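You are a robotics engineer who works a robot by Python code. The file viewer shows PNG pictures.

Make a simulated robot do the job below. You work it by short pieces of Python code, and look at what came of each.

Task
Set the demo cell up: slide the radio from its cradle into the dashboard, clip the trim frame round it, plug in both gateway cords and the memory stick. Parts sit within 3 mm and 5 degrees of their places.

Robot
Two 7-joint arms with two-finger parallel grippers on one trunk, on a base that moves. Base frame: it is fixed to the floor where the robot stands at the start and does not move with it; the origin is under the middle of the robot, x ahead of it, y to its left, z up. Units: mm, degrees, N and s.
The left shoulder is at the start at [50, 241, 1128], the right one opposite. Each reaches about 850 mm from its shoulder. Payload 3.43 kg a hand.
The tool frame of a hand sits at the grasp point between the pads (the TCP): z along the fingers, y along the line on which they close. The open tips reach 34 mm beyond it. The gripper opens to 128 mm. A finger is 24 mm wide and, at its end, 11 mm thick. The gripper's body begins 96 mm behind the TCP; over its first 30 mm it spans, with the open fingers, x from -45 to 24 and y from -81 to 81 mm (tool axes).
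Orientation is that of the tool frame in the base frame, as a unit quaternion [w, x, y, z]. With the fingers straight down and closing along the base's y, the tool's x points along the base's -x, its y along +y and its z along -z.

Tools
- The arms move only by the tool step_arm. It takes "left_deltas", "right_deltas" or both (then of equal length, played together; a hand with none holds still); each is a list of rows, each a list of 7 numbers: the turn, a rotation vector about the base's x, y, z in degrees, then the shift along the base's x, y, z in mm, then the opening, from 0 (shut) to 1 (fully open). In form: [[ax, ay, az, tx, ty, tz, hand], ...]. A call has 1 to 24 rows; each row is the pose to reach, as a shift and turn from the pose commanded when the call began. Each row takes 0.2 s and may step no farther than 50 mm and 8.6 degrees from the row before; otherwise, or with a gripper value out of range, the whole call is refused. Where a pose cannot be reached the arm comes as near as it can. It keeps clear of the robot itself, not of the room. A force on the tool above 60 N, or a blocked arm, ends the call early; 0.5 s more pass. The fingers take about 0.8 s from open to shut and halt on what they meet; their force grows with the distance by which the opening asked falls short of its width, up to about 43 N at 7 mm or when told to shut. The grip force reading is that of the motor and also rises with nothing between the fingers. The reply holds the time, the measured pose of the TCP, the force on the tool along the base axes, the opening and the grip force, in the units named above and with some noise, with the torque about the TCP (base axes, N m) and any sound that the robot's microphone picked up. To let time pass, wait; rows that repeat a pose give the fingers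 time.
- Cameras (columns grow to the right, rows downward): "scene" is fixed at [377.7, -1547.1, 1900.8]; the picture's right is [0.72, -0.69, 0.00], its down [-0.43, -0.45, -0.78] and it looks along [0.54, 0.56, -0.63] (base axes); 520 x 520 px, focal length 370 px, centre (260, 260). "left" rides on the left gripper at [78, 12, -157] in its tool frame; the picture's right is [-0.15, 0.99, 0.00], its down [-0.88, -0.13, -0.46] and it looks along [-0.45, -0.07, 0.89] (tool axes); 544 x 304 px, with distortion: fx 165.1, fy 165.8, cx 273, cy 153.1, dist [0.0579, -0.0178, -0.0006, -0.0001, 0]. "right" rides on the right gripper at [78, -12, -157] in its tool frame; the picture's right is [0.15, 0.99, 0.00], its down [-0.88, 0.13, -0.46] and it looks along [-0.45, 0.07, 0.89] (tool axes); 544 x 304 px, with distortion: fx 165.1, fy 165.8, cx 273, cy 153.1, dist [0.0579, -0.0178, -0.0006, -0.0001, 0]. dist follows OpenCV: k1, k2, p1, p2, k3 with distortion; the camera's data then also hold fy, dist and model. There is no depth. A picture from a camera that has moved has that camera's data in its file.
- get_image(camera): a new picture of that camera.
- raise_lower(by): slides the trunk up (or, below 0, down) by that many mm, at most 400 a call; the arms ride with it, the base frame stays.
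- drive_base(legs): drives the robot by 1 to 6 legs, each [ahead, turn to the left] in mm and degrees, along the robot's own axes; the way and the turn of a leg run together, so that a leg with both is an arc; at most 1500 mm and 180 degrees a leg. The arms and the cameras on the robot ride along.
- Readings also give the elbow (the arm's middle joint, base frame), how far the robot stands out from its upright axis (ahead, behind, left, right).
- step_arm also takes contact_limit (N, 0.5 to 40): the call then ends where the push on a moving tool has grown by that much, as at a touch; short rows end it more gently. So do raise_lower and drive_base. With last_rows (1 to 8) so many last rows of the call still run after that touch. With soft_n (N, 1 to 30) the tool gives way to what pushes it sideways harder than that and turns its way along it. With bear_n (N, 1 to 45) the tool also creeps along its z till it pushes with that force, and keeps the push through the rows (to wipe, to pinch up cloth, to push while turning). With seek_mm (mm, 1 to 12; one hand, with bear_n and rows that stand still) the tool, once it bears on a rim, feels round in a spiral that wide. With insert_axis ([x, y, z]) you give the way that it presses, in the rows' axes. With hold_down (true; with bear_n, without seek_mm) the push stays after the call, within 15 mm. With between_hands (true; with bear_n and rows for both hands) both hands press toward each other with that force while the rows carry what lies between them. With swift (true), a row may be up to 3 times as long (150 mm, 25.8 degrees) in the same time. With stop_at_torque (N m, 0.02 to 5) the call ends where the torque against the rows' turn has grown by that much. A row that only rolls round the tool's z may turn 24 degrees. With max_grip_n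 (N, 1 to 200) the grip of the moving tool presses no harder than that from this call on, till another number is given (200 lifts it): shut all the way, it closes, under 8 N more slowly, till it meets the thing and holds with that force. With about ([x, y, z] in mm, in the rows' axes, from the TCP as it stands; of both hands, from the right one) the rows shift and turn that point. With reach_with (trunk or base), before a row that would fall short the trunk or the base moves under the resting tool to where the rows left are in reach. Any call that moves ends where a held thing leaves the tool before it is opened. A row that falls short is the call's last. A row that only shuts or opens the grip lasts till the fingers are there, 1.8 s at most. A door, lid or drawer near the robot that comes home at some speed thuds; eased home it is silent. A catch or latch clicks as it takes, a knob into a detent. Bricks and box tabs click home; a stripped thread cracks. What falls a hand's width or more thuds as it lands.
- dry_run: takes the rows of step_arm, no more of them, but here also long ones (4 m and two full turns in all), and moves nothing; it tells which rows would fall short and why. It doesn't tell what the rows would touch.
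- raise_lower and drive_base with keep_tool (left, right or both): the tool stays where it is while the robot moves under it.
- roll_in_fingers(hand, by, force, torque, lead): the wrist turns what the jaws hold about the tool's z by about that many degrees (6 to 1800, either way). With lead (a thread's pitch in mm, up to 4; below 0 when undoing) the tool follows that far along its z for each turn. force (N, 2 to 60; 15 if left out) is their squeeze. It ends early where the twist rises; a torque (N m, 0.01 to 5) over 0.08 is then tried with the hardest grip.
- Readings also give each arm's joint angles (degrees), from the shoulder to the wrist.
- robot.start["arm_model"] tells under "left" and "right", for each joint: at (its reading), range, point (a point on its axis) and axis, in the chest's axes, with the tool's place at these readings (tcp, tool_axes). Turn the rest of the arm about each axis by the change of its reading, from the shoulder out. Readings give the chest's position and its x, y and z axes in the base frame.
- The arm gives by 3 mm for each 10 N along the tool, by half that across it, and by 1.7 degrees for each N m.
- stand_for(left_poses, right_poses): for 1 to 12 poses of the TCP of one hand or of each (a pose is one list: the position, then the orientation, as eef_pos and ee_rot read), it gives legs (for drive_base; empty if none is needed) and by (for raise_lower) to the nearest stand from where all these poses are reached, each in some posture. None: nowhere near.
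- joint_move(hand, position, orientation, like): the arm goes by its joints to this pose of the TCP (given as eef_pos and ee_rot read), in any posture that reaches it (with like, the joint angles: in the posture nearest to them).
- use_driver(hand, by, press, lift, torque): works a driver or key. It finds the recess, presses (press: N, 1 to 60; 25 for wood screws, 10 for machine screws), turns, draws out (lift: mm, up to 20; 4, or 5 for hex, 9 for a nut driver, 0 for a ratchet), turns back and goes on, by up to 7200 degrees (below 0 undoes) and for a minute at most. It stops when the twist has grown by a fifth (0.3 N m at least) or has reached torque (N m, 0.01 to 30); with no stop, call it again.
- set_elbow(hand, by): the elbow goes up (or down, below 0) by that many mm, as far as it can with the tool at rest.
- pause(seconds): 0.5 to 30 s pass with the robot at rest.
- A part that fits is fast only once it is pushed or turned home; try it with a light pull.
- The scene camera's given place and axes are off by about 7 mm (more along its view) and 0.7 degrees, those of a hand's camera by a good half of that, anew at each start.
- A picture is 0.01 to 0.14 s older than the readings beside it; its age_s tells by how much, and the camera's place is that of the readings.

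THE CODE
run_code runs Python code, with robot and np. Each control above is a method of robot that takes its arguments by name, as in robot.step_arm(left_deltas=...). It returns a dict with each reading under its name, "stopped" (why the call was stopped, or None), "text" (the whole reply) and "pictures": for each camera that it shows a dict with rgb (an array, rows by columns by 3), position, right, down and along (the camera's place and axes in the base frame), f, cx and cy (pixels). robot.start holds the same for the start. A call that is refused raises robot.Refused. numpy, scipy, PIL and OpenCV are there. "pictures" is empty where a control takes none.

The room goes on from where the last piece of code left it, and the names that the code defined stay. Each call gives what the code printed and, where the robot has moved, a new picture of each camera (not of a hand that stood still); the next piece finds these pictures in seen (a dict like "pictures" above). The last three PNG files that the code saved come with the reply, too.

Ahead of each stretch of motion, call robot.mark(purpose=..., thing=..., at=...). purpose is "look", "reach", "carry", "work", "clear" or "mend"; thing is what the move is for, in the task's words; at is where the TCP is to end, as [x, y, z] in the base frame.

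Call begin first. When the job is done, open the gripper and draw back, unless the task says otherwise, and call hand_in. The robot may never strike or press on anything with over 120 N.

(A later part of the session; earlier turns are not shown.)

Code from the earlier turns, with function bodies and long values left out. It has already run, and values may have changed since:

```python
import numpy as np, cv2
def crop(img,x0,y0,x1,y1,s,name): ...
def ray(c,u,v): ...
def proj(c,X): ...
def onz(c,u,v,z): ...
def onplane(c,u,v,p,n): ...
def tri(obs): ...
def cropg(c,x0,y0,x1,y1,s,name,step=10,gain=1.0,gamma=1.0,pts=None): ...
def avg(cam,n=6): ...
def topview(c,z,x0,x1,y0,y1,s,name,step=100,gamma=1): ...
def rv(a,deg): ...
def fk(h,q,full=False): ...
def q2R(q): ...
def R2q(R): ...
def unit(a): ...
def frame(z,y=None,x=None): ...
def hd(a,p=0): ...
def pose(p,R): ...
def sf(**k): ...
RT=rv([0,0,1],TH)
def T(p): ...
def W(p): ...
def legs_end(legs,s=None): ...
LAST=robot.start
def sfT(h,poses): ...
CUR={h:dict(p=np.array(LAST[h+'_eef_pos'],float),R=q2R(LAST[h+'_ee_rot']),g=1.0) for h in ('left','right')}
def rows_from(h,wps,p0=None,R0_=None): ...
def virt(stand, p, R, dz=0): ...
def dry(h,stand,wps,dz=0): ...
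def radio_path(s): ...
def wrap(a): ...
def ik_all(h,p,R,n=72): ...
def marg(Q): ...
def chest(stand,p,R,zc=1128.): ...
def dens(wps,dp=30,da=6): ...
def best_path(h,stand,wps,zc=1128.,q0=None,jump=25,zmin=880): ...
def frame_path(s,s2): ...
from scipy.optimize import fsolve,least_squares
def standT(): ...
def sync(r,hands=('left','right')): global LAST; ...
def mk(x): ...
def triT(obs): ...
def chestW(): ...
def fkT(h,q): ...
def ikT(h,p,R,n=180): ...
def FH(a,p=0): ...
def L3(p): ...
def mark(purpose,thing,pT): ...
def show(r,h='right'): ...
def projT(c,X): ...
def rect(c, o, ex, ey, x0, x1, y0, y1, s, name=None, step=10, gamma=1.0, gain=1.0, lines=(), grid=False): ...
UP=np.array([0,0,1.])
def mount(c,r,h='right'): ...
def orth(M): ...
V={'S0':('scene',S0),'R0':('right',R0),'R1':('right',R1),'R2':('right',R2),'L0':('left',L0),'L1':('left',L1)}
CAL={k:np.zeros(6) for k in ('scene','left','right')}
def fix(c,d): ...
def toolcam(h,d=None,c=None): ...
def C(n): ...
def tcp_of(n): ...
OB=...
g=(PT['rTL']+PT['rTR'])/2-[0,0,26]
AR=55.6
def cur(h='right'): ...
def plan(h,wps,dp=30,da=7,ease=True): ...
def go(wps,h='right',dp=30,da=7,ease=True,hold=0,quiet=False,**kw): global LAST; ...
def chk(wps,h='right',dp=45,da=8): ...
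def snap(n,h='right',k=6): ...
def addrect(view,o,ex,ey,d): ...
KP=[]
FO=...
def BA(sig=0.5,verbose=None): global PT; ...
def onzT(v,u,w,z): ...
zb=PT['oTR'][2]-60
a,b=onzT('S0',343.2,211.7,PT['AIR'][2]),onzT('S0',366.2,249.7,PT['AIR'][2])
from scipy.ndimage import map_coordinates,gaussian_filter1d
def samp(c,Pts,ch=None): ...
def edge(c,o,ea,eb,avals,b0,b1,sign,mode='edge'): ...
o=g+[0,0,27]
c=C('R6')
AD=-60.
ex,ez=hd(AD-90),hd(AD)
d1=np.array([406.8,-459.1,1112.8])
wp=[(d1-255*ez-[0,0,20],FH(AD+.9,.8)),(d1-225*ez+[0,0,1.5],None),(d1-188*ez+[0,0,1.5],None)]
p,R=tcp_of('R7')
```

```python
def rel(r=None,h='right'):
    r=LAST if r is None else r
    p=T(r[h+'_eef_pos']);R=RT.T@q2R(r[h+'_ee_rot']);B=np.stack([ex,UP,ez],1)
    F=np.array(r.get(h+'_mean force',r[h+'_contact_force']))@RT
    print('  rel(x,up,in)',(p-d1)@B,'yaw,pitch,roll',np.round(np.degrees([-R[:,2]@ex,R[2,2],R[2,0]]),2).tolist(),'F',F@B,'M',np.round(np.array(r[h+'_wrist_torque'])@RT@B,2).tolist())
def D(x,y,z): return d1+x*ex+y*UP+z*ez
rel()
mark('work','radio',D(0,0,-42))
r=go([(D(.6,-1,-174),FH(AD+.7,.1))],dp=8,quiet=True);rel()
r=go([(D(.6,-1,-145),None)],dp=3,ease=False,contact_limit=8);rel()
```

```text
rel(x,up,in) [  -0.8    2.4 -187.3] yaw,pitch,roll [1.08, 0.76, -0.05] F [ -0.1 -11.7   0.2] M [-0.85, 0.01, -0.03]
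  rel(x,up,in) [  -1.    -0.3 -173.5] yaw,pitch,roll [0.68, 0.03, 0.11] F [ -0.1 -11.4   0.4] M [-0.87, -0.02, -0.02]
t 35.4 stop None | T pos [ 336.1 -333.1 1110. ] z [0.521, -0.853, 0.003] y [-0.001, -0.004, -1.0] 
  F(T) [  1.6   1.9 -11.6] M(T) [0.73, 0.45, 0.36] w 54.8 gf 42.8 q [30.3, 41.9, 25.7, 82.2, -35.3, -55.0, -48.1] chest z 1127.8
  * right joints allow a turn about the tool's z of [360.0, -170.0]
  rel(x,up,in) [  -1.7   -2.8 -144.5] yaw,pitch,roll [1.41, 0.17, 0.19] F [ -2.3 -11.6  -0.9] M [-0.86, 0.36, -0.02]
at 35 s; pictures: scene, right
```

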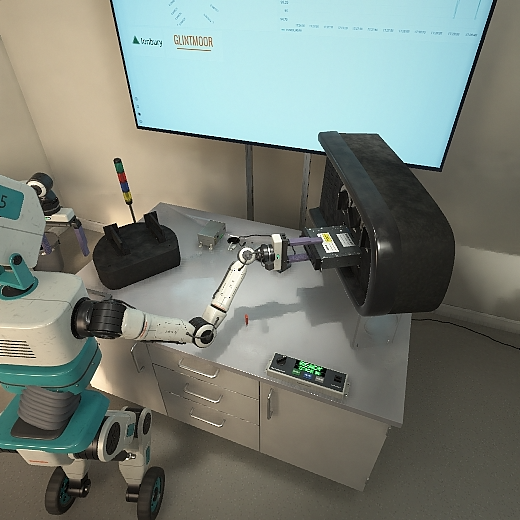

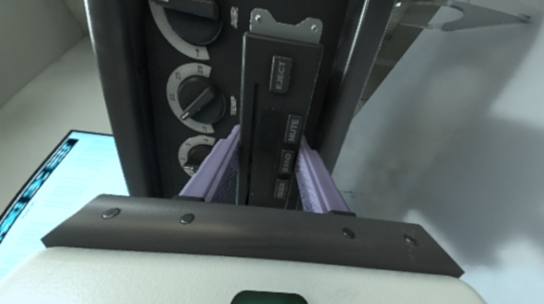

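```python
r=go([(D(-2.3,-.7,-130),None),(D(-2.3,-.7,-90),None)],dp=5,ease=False,contact_limit=14,quiet=True);print(r['stopped']);rel()
```

```text
None
  rel(x,up,in) [ -3.9  -0.8 -90.5] yaw,pitch,roll [1.16, -0.08, 0.14] F [ -2.4 -12.2   0.2] M [-0.93, 0.23, 0.03]
at 38 s; pictures: scene, right
```

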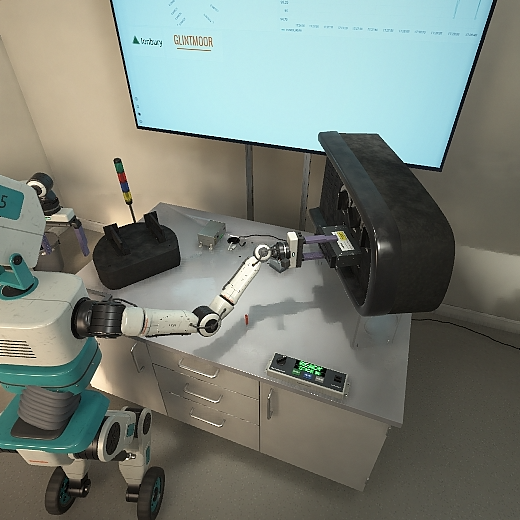

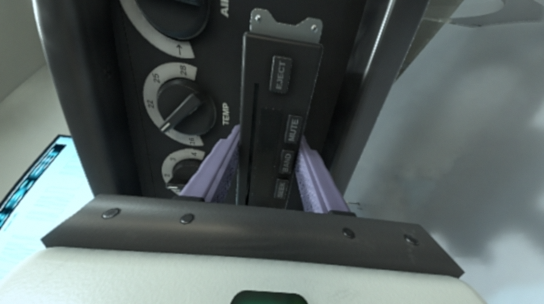

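```python
snap('R8')
r=go([(D(-4,-1.5,-70),None),(D(-4.3,-2,-43),None)],dp=5,ease=False,contact_limit=14,quiet=True);print(r['stopped']);rel()
snap('R9');snap('S9','scene')
rect(C('R8'),d1,ex,UP,-200,200,-90,190,3,'a.png',gamma=.6,grid=True)
rect(C('R9'),d1,ex,UP,-200,200,-90,190,3,'b.png',gamma=.6,grid=True)
rect(C('S9'),d1+25*UP,ex,ez,-150,150,-150,40,4,'c.png',gamma=.6,grid=True)
```

```text
R8 cam-implied TCP [ 364.6 -380.2 1111.3] off [-0.4 -1.5 -0.7] rot [-0.01, -0.09, -0.14]
None
  rel(x,up,in) [ -5.   -2.4 -43.4] yaw,pitch,roll [0.75, -0.01, 0.18] F [  0.2 -11.9  -0.1] M [-0.84, 0.01, -0.03]
R9 cam-implied TCP [ 389.6 -420.3 1109.7] off [ 0.2 -1.3 -0.7] rot [0.04, -0.08, -0.06]
at 41 s; pictures: scene, right, a.png, b.png, c.png
```

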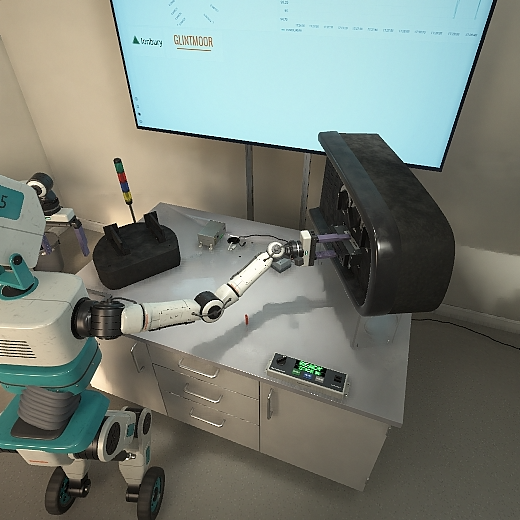

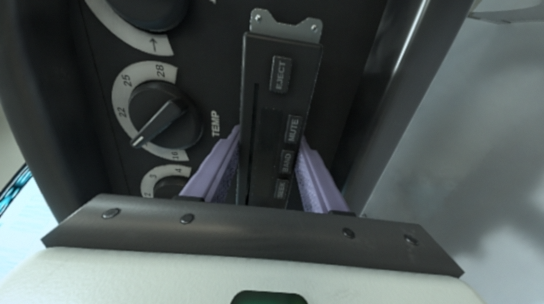

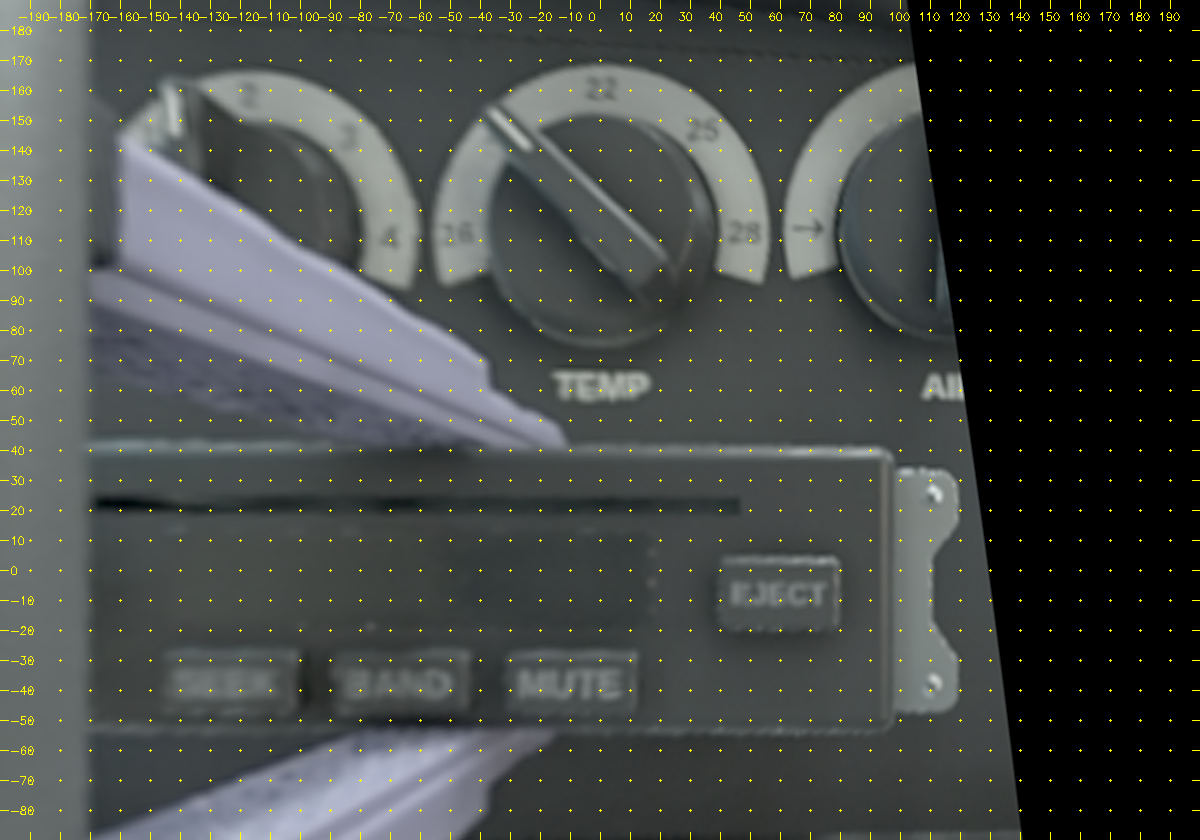

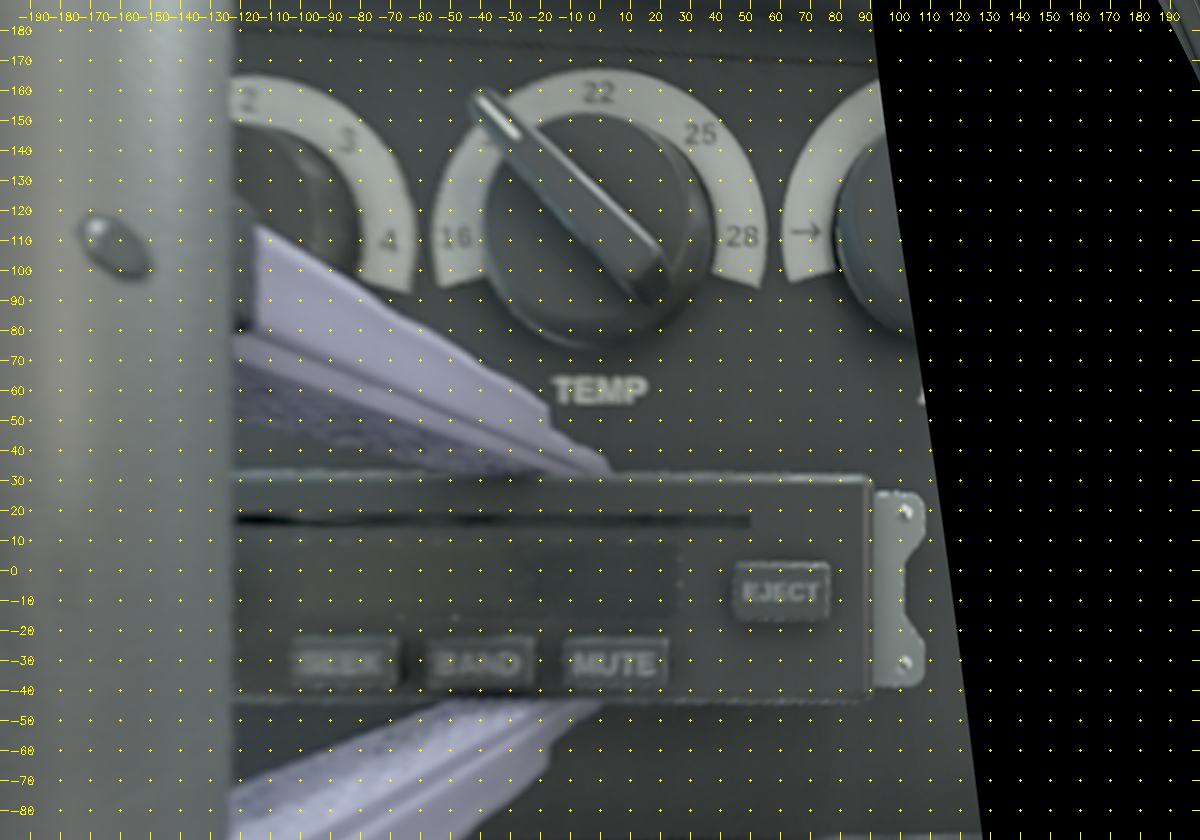

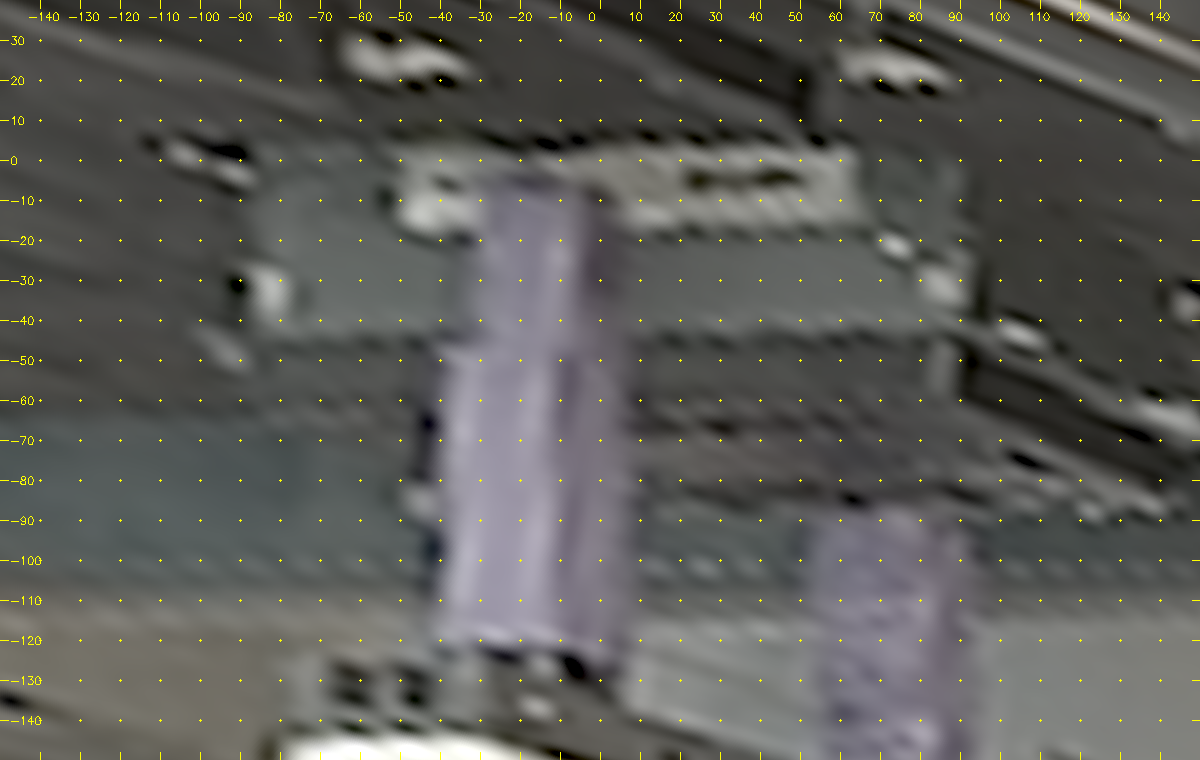

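```python
mark('reach','radio',D(-3,6,-104))
r=go([(D(-4.3,-3,-43),None,68)],quiet=True);rel();print(r['right_width'])
r=go([(D(-4.3,-3,-107),None,68)],dp=20,quiet=True);rel()
r=go([(D(-3,6,-107),None,0)],dp=3,ease=False,hold=2);rel()
snap('R10')
rect(C('R10'),D(0,0,-57),ex,UP,-130,130,-60,60,5,'a.png',gamma=.6,grid=True)
uv=proj(toolcam('right'),[[x*11.5,y*(r['right_width']/2),33] for x in(1,-1) for y in (-1,1)]);print(uv)
cropg(C('R10'),235,110,305,205,9,'b.png',gamma=.6,step=5,pts=uv)
```

```text
rel(x,up,in) [ -3.5  -0.2 -45. ] yaw,pitch,roll [0.68, -0.03, -0.11] F [-1.  -6.1 -0.1] M [-0.04, 0.06, 0.12]
68.6
  rel(x,up,in) [  -4.6   -0.8 -108.6] yaw,pitch,roll [0.68, -0.03, -0.11] F [ 0.7 -3.2  0.7] M [-0.01, 0.01, 0.03]
t 44.8 stop None | T pos [ 355.5 -363.8 1119.1] z [0.513, -0.858, -0.041] y [-0.02, 0.036, -0.999] 
  F(T) [  1.2   0.5 -11.8] M(T) [1.11, 0.63, 0.09] w 54.7 gf 42.6 q [38.6, 45.6, 22.5, 70.7, -33.8, -52.0, -48.3] chest z 1128.2
  * left_mean force [0.22, -0.08, -0.18]
  * right_mean force [0.91, 1.0, -11.48]
  * right joints allow a turn about the tool's z of [360.0, -160.0]
  rel(x,up,in) [  -3.2    6.3 -108.2] yaw,pitch,roll [0.86, -2.35, -0.07] F [ -1.3 -11.5   0.2] M [-1.28, 0.09, 0.01]
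R10 cam-implied TCP [ 356.1 -365.2 1116.5] off [ 0.6 -1.4 -2.6] rot [-0.03, 0.0, 0.1]
[[245.1 125.1]
 [293.2 131.2]
 [244.  143.9]
 [289.6 149.3]]
at 45 s; pictures: scene, right, a.png, b.png
```

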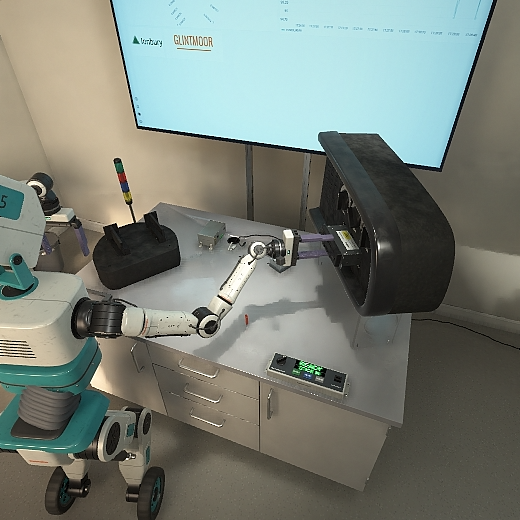

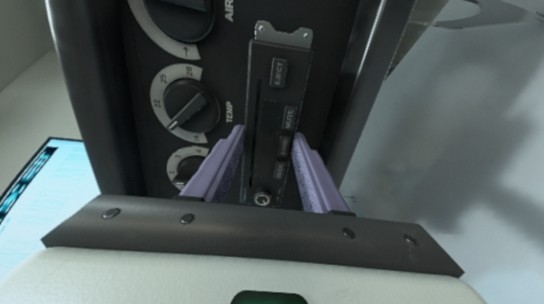

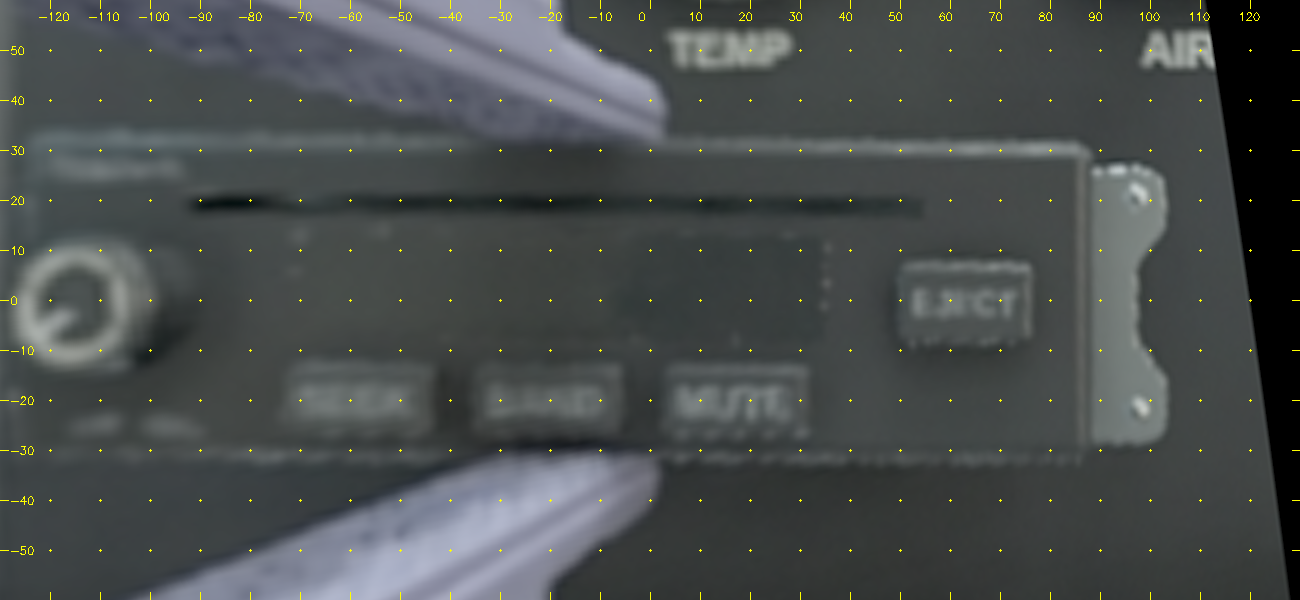

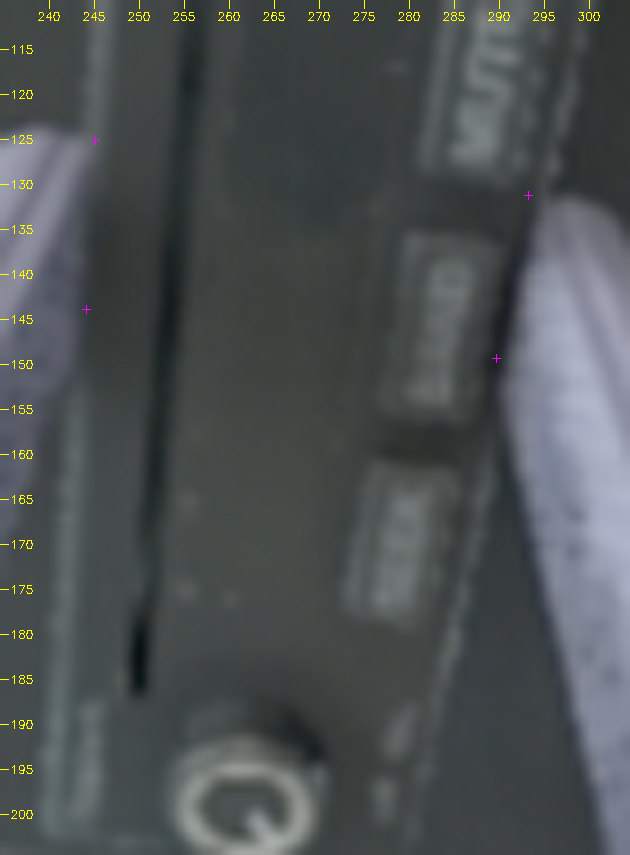

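```python
mark('mend','radio',D(-5,-5,-45))
r=go([(D(-4,0,-103),None),(D(-5,-3,-85),None)],dp=5,ease=False,contact_limit=12,quiet=True);print(r['stopped'],r['right_width']);rel()
if not r['stopped']:
    r=go([(D(-5.5,-5,-46),None)],dp=5,ease=False,contact_limit=12,quiet=True);print(r['stopped'],r['right_width']);rel()
snap('R11');snap('S11','scene')
p,R=tcp_of('R11')
rect(C('R11'),p+20*R[:,2],R[:,0],-R[:,1],-130,130,-60,60,5,'a.png',gamma=.6,grid=True)
rect(C('S11'),d1+21*UP,ex,ez,-150,150,-150,40,4,'c.png',gamma=.6,grid=True)
```

```text
None 54.7
  rel(x,up,in) [ -4.2  -1.8 -85.9] yaw,pitch,roll [0.5, -0.54, -0.01] F [-0.6 -9.9 -0. ] M [-0.86, 0.08, -0.13]
None 54.7
  rel(x,up,in) [ -5.7  -4.8 -46.5] yaw,pitch,roll [0.64, -0.04, 0.07] F [ 0.8 -9.2 -1.7] M [-0.68, -0.2, -0.1]
R11 cam-implied TCP [ 388.6 -417.4 1108.4] off [ 0.2 -1.4  0.4] rot [0.0, -0.15, -0.08]
at 49 s; pictures: scene, right, a.png, c.png
```

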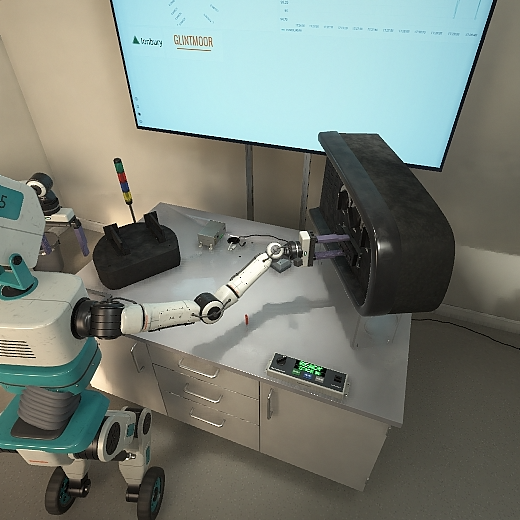

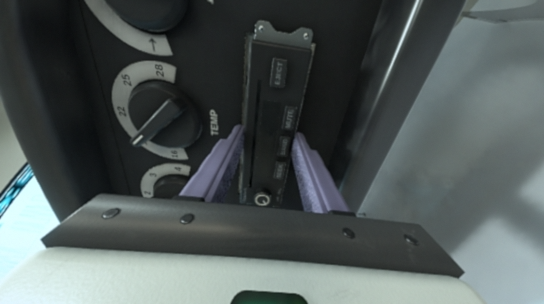

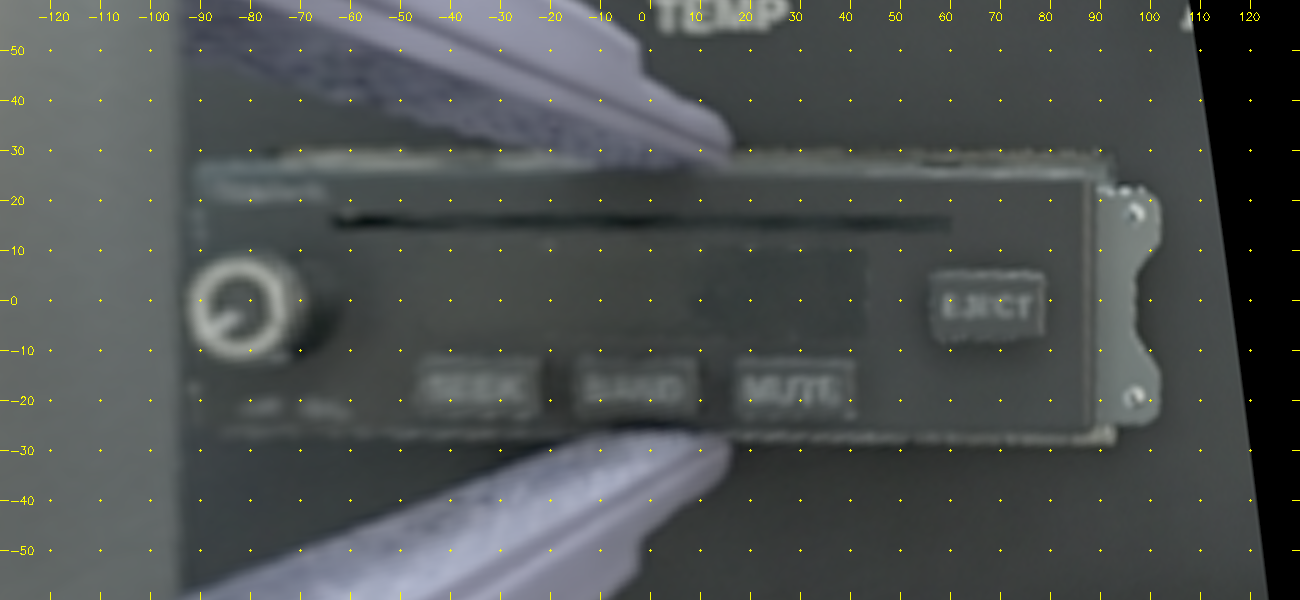

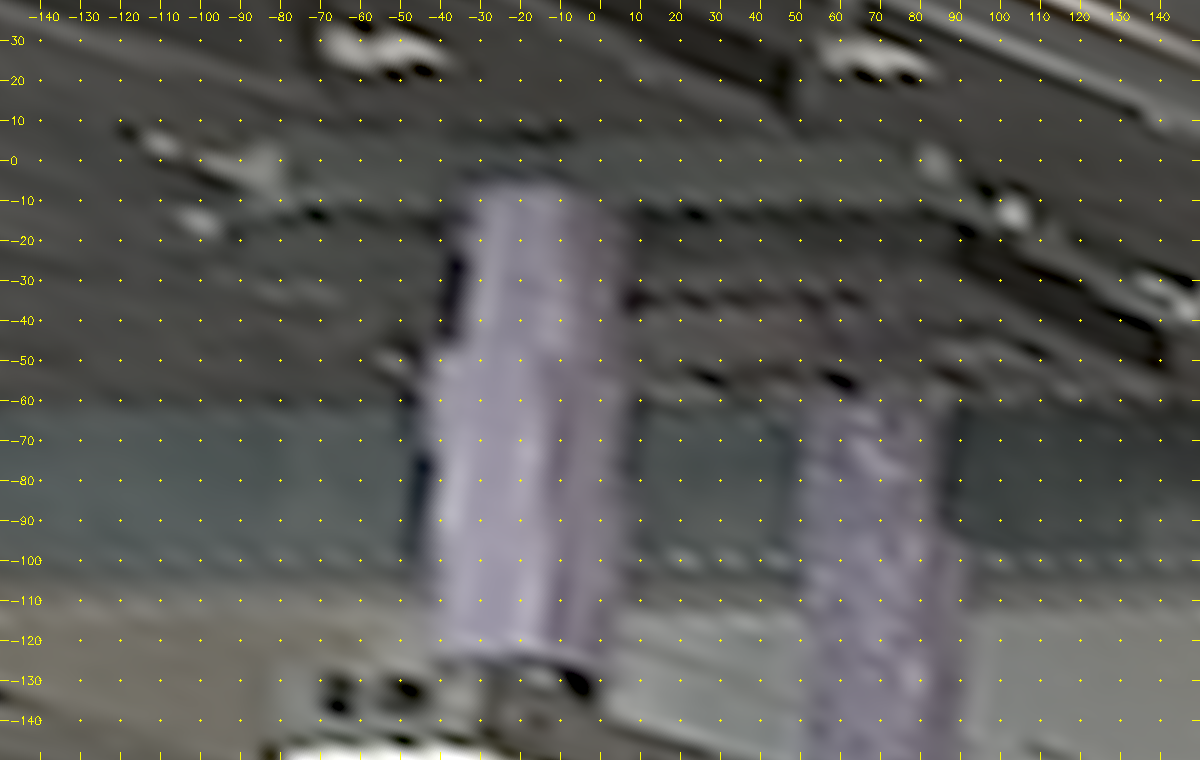

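```python
mark('work','radio',D(-5,-5.5,-32))
r=go([(D(-5,-5.5,-22),None)],dp=2.5,ease=False,contact_limit=28);rel()
snap('R12');snap('S12','scene')
p,R=tcp_of('R12')
rect(C('R12'),p+20*R[:,2],R[:,0],-R[:,1],-130,130,-60,60,5,'a.png',gamma=.6,grid=True)
rect(C('S12'),d1+21*UP,ex,ez,-150,150,-150,40,4,'c.png',gamma=.6,grid=True)
```

```text
t 51.6 stop stopped in row 10 (right hand): the force on the tool changed by as much as was asked; the commanded pose now lies on the row's line, as far along as the tool got | T pos [ 396.5 -424.  1104.7] z [0.505, -0.863, 0.008] y [0.005, -0.007, -1.0] 
  F(T) [-6.9  7.8 -8.5] M(T) [-0.12, 0.03, 0.04] w 54.7 gf 42.5 q [56.9, 49.9, 12.9, 38.0, -51.3, -33.6, -30.0] chest z 1128.5
  * right joints allow a turn about the tool's z of [210.0, -160.0]
  * stopped in row 10 (right hand) the force on the tool changed by as much as was asked; the commanded pose now lies on the row's line, as far along as the tool got
  rel(x,up,in) [ -8.7  -8.1 -35.6] yaw,pitch,roll [0.32, 0.47, -0.02] F [  2.   -8.5 -10.2] M [0.08, 0.04, -0.09]
R12 cam-implied TCP [ 397.1 -422.9 1105.2] off [0.5 1.  0.5] rot [-0.05, 0.12, 0.09]
at 52 s; pictures: scene, right, a.png, c.png
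```

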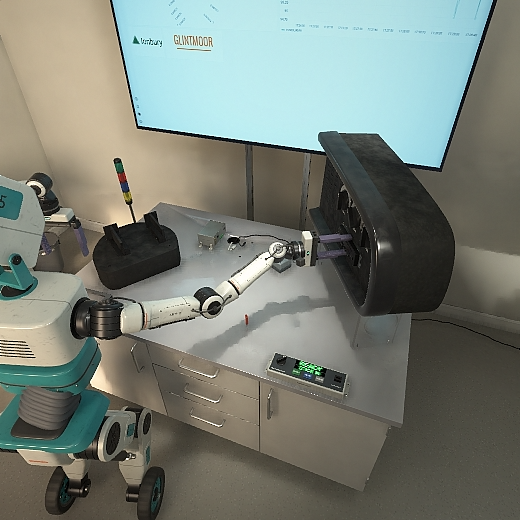

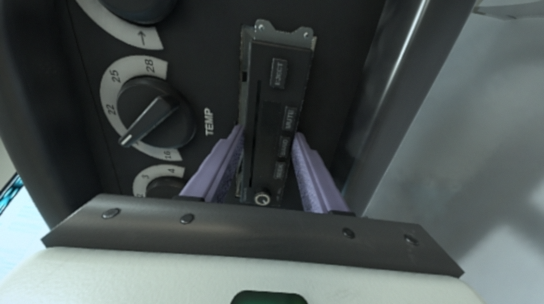

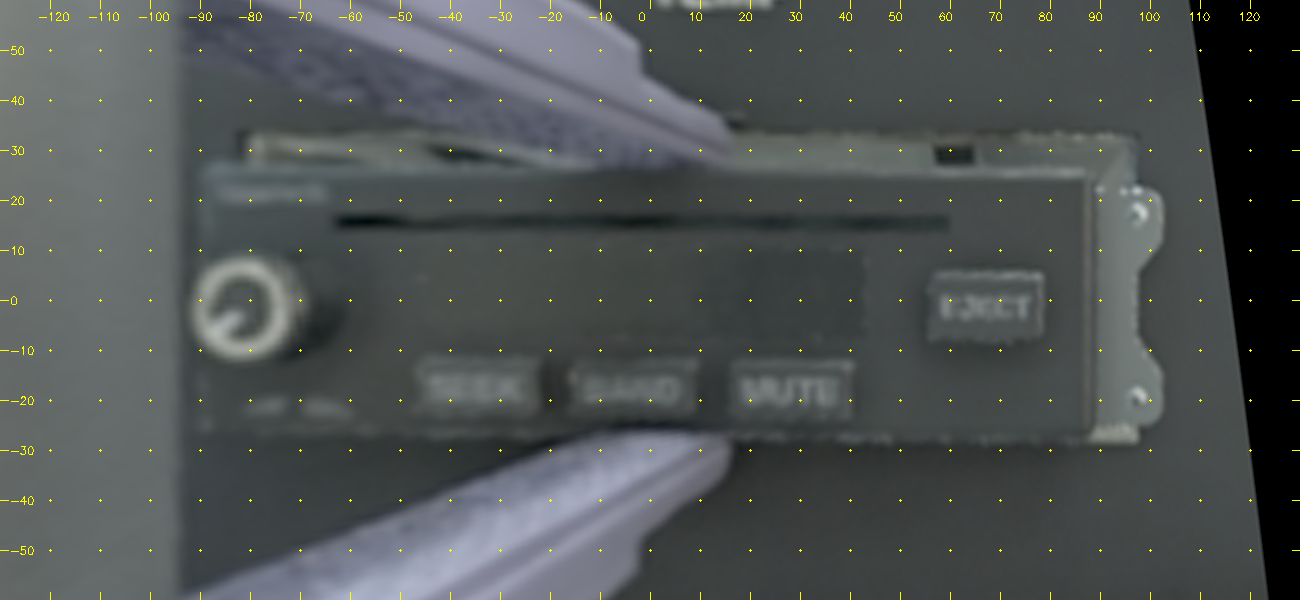

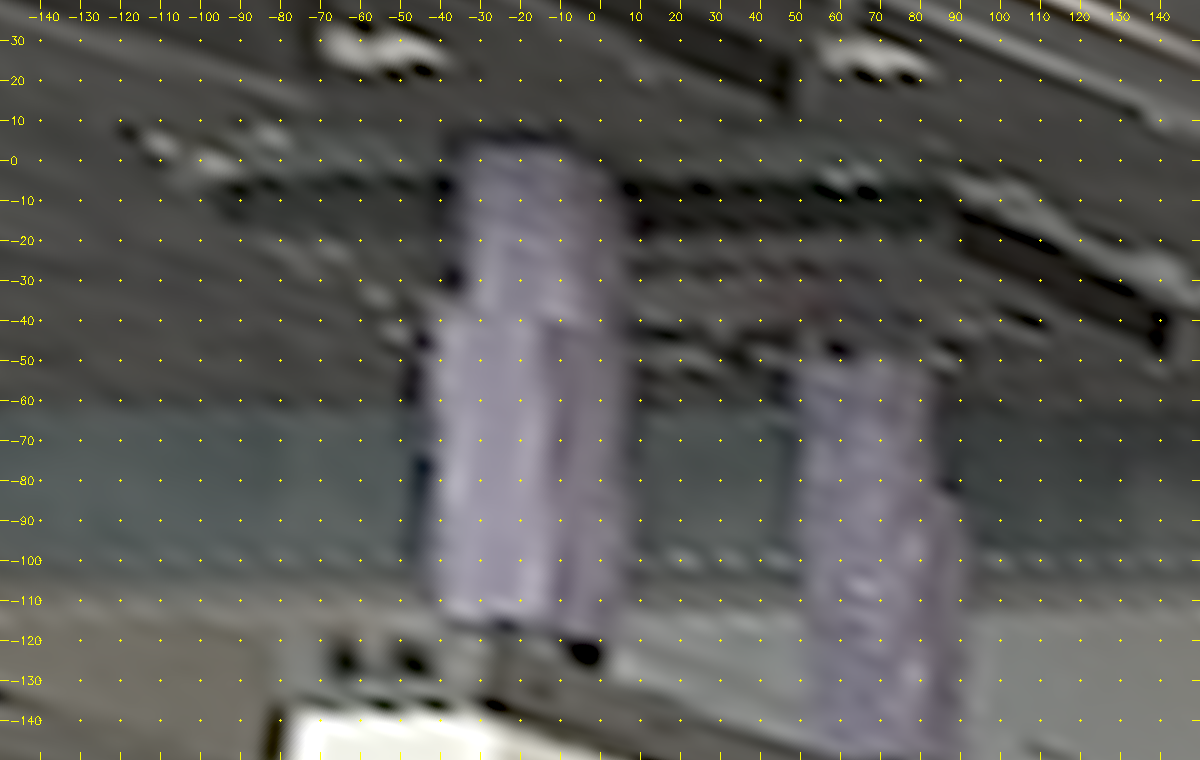

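```python
def setcur(p,R,h='right'): CUR[h].update(p=W(p),R=RT@R)
setcur(D(-5,-5.5,-33.5),FH(AD+.7,.1))
mark('reach','radio',D(-5,3,-66))
r=go([(D(-5,-5.5,-36),None,84)],hold=2,quiet=True);rel();print(r['right_width'])
snap('R13')
rect(C('R13'),D(0,0,-16),ex,UP,-130,130,-70,70,5,'a.png',gamma=.6,grid=True)
```

```text
rel(x,up,in) [ -8.4  -9.9 -35.8] yaw,pitch,roll [0.5, 0.04, -0.07] F [-0.1  0.2  0. ] M [-0.02, -0.02, 0.01]
83.7
R13 cam-implied TCP [ 396.4 -424.5 1102. ] off [ 0.3 -0.6 -0.9] rot [0.04, 0.04, -0.04]
at 53 s; pictures: scene, right, a.png
```

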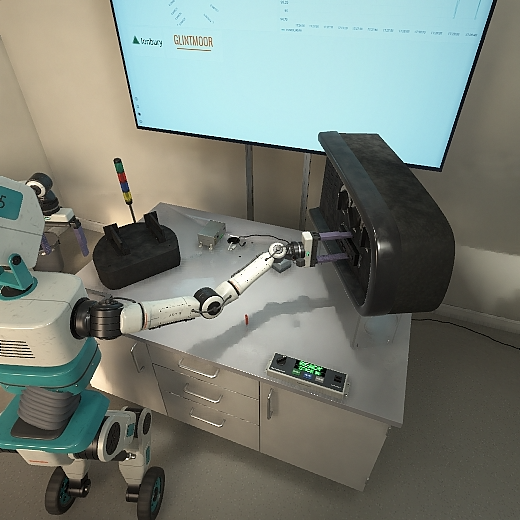

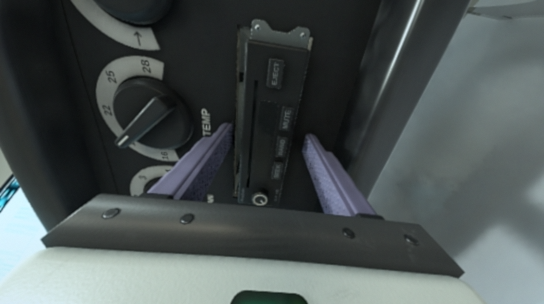

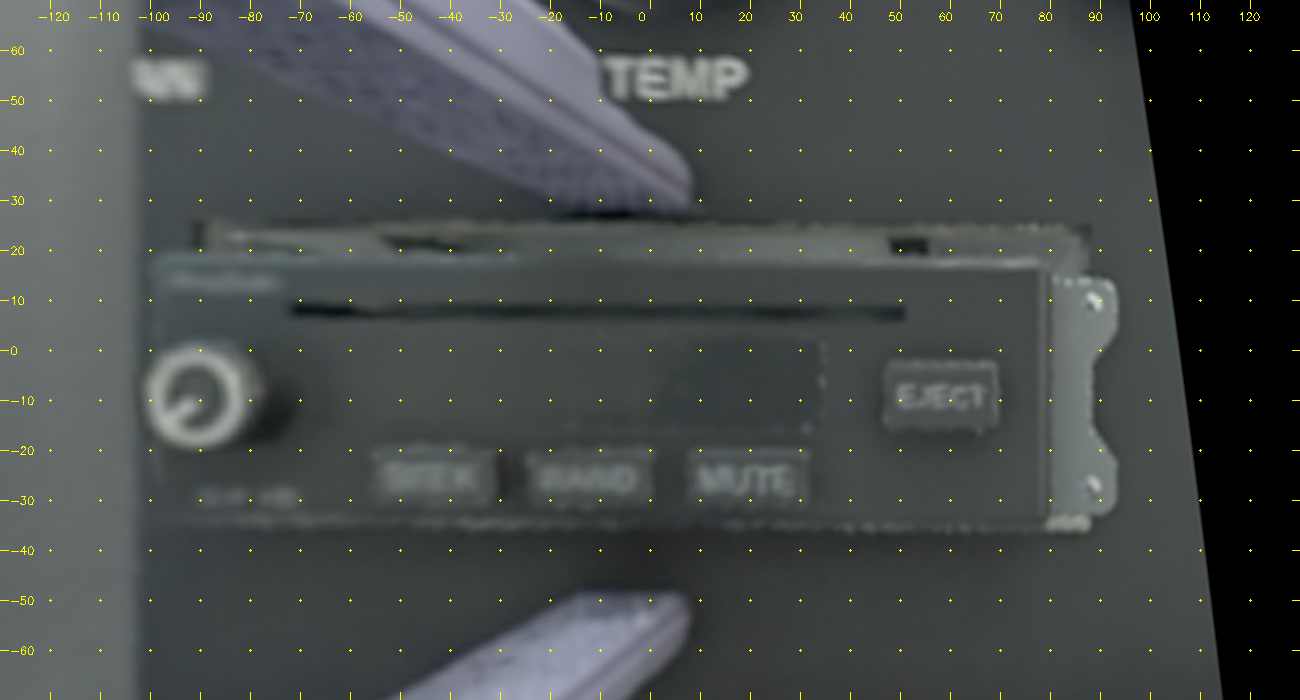

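```python
sync(r,('right',))
r=go([(D(-8.5,-8,-66),None,84)],dp=15,quiet=True);rel()
r=go([(D(-8.5,1.5,-66),None,0)],dp=3,ease=False,hold=2,quiet=True);rel();print(r['right_width'])
snap('R14')
rect(C('R14'),D(0,0,-16),ex,UP,-130,130,-70,70,5,'a.png',gamma=.6,grid=True)
uv=proj(toolcam('right'),[[x*11.5,y*(r['right_width']/2),33] for x in(1,-1) for y in (-1,1)]);print(uv)
cropg(C('R14'),235,110,305,205,9,'b.png',gamma=.6,step=5,pts=uv)
if r['right_width']<3:
    mark('work','radio',D(-8.5,1.5,-46))
    r=go([(D(-8.5,1.5,-30),None)],dp=2.5,ease=False,contact_limit=36);rel()
    snap('R15');p,R=tcp_of('R15');zf=(p-d1)@ez+34
    rect(C('R15'),D(0,0,zf),ex,UP,-130,130,-70,70,5,'c.png',gamma=.6,grid=True)
```

```text
rel(x,up,in) [ -8.5  -8.4 -64.8] yaw,pitch,roll [0.5, -0.18, -0.0] F [ 0.4 -0.4  0.6] M [0.03, 0.01, -0.01]
  rel(x,up,in) [ -6.2   2.2 -66.1] yaw,pitch,roll [0.32, -0.03, -0.11] F [-0.1 -0.1 -0. ] M [0.03, 0.0, -0.02]
0.0
R14 cam-implied TCP [ 380.2 -397.9 1114. ] off [ 1.1  0.8 -1. ] rot [0.08, 0.04, 0.01]
[[269.4 128.2]
 [269.4 128.2]
 [267.  146.6]
 [267.  146.6]]
t 59.1 stop stopped in row 13 (right hand): the force on the tool changed by as much as was asked; the commanded pose now lies on the row's line, as far along as the tool got | T pos [ 390.1 -410.7 1113.5] z [0.488, -0.873, -0.001] y [0.004, 0.003, -1.0] 
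  F(T) [-5.4  7.5  0.5] M(T) [-0.09, -0.1, -0.03] w 0.0 gf 33.3 q [53.7, 48.7, 14.3, 44.9, -47.3, -38.8, -34.3] chest z 1127.9
  * right joints allow a turn about the tool's z of [220.0, -160.0]
  * stopped in row 13 (right hand) the force on the tool changed by as much as was asked; the commanded pose now lies on the row's line, as far along as the tool got
  rel(x,up,in) [ -9.8   0.7 -50.2] yaw,pitch,roll [-0.8, -0.03, -0.29] F [ 0.9  0.5 -9.2] M [0.13, -0.03, 0.04]
R15 cam-implied TCP [ 389.4 -412.2 1112.1] off [-0.7 -1.5 -1.4] rot [0.1, -0.11, 0.0]
at 59 s; pictures: scene, right, a.png, b.png, c.png
```

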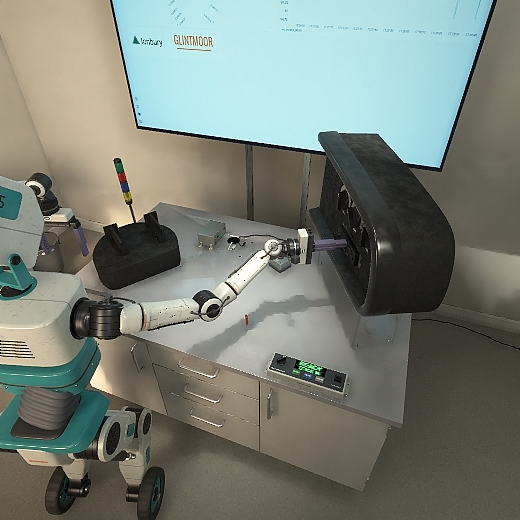

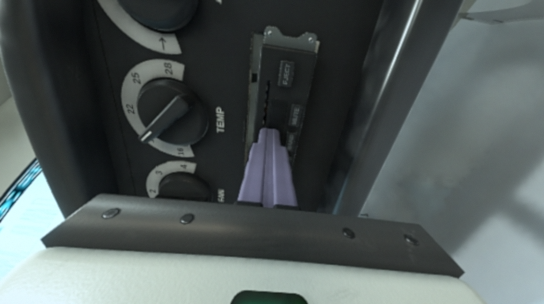

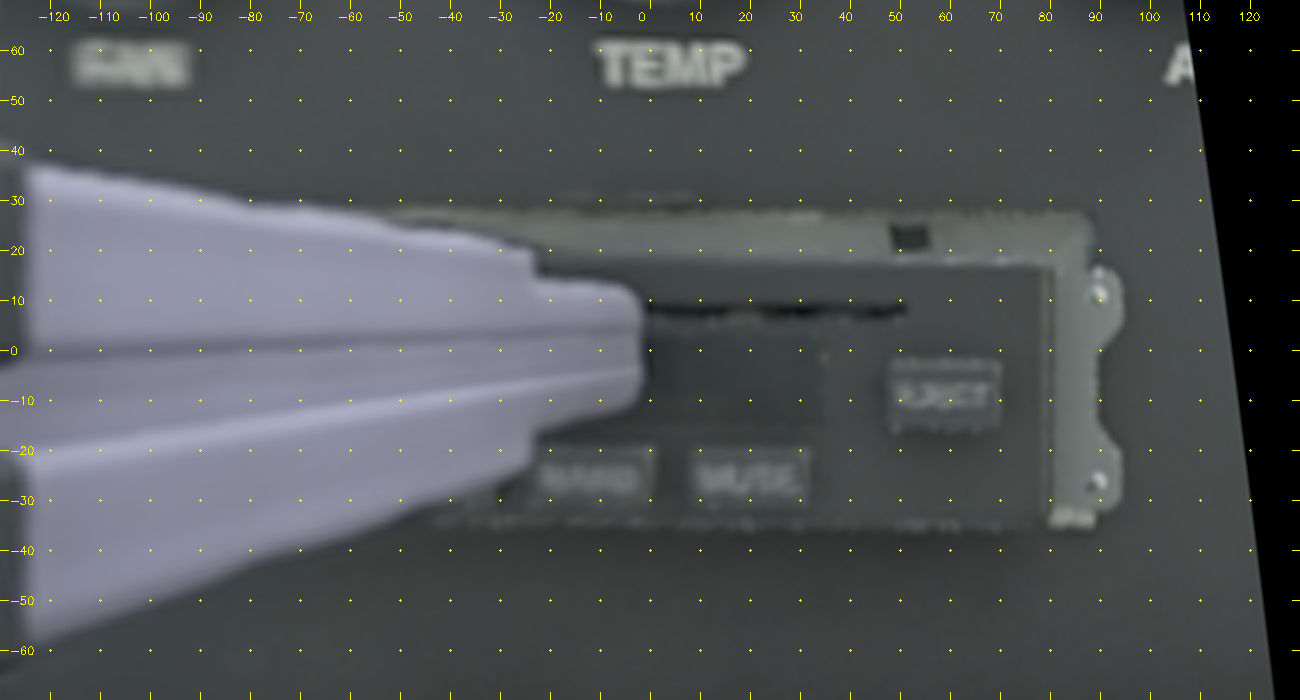

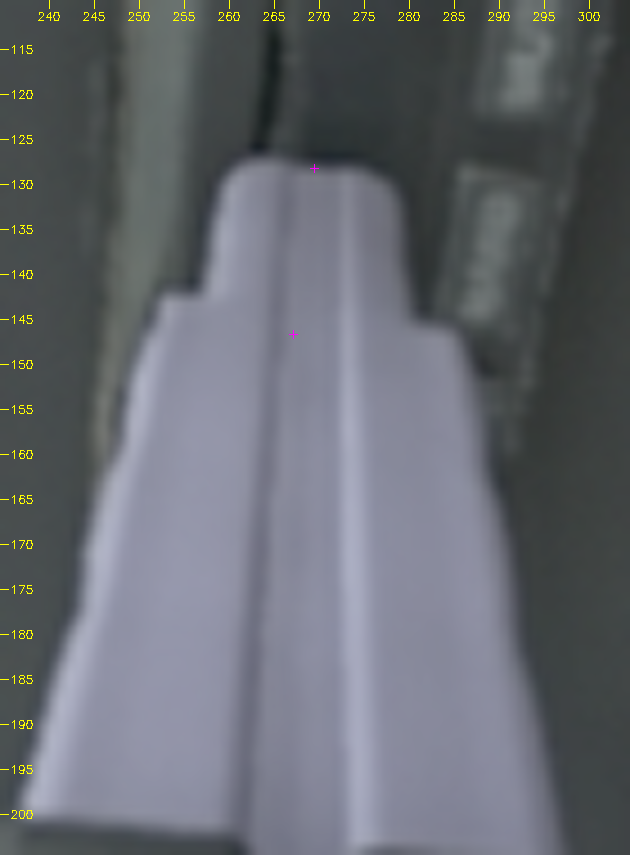

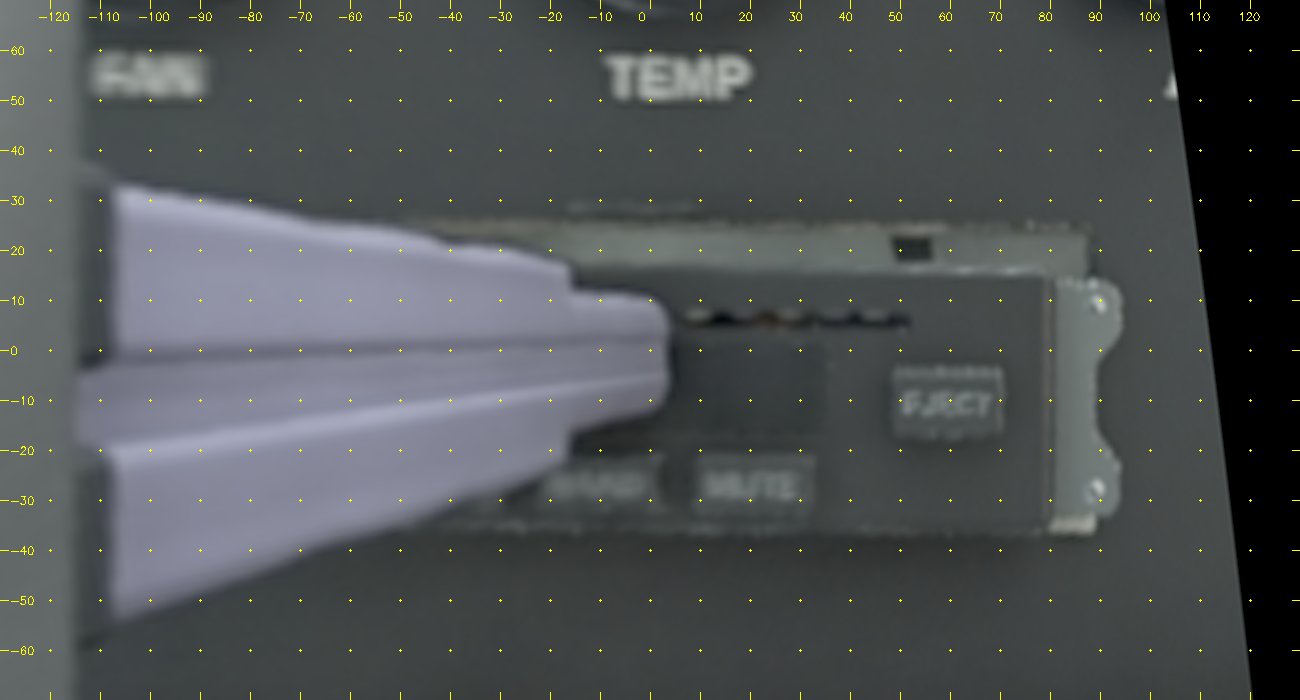

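```python
print(r['text'])
snap('S15','scene')
rect(C('S15'),D(0,0,0),ex,UP,-150,150,-70,80,4,'a.png',gamma=.6,grid=True)
rect(C('R14'),D(0,0,0),ex,UP,-150,150,-70,80,4,'b.png',gamma=.6,grid=True)
cropg(C('S15'),260,345,355,405,11,'c.png')
```

```text
time_s: 59.1
left_eef_pos: [598.5, -327.0, 1132.3]
left_ee_rot: [0.001, -0.36, 0.933, -0.001]
left_contact_force: [-1.4, -0.2, 1.1]
left_wrist_torque: [-0.03, 0.03, 0.01]
left_width: 127.6
left_gripper_force: 0.1
left_joint angles: [119.2, 19.8, -80.5, 94.4, -60.0, 105.7, -98.7]
left_elbow: [363.5, -159.6, 1275.6]
right_eef_pos: [1321.3, -963.8, 1113.5]
right_ee_rot: [0.327, -0.324, 0.629, -0.627]
right_contact_force: [-8.1, 4.4, 0.5]
right_wrist_torque: [-0.04, -0.13, -0.03]
right_width: 0.0
right_gripper_force: 33.3
right_joint angles: [53.7, 48.7, 14.3, 44.9, -47.3, -38.8, -34.3]
right_elbow: [840.7, -815.3, 1022.8]
right joints allow a turn about the tool's z of: [220.0, -160.0]
trunk travel left (down, up): [-300.0, 101.0]
robot x, y, heading: [358.4, -607.6, 42.3]
stands out: [501.0, 280.0, 389.0, 945.0]
chest position: [355.0, -608.9, 1127.9]
chest axes: [[0.7423, 0.6701, 0.0006], [-0.6701, 0.7423, -0.0014], [-0.0014, 0.0006, 1.0]]
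stopped in row 13 (right hand): the force on the tool changed by as much as was asked; the commanded pose now lies on the row's line, as far along as the tool got
at 59 s; pictures: a.png, b.png, c.png
```

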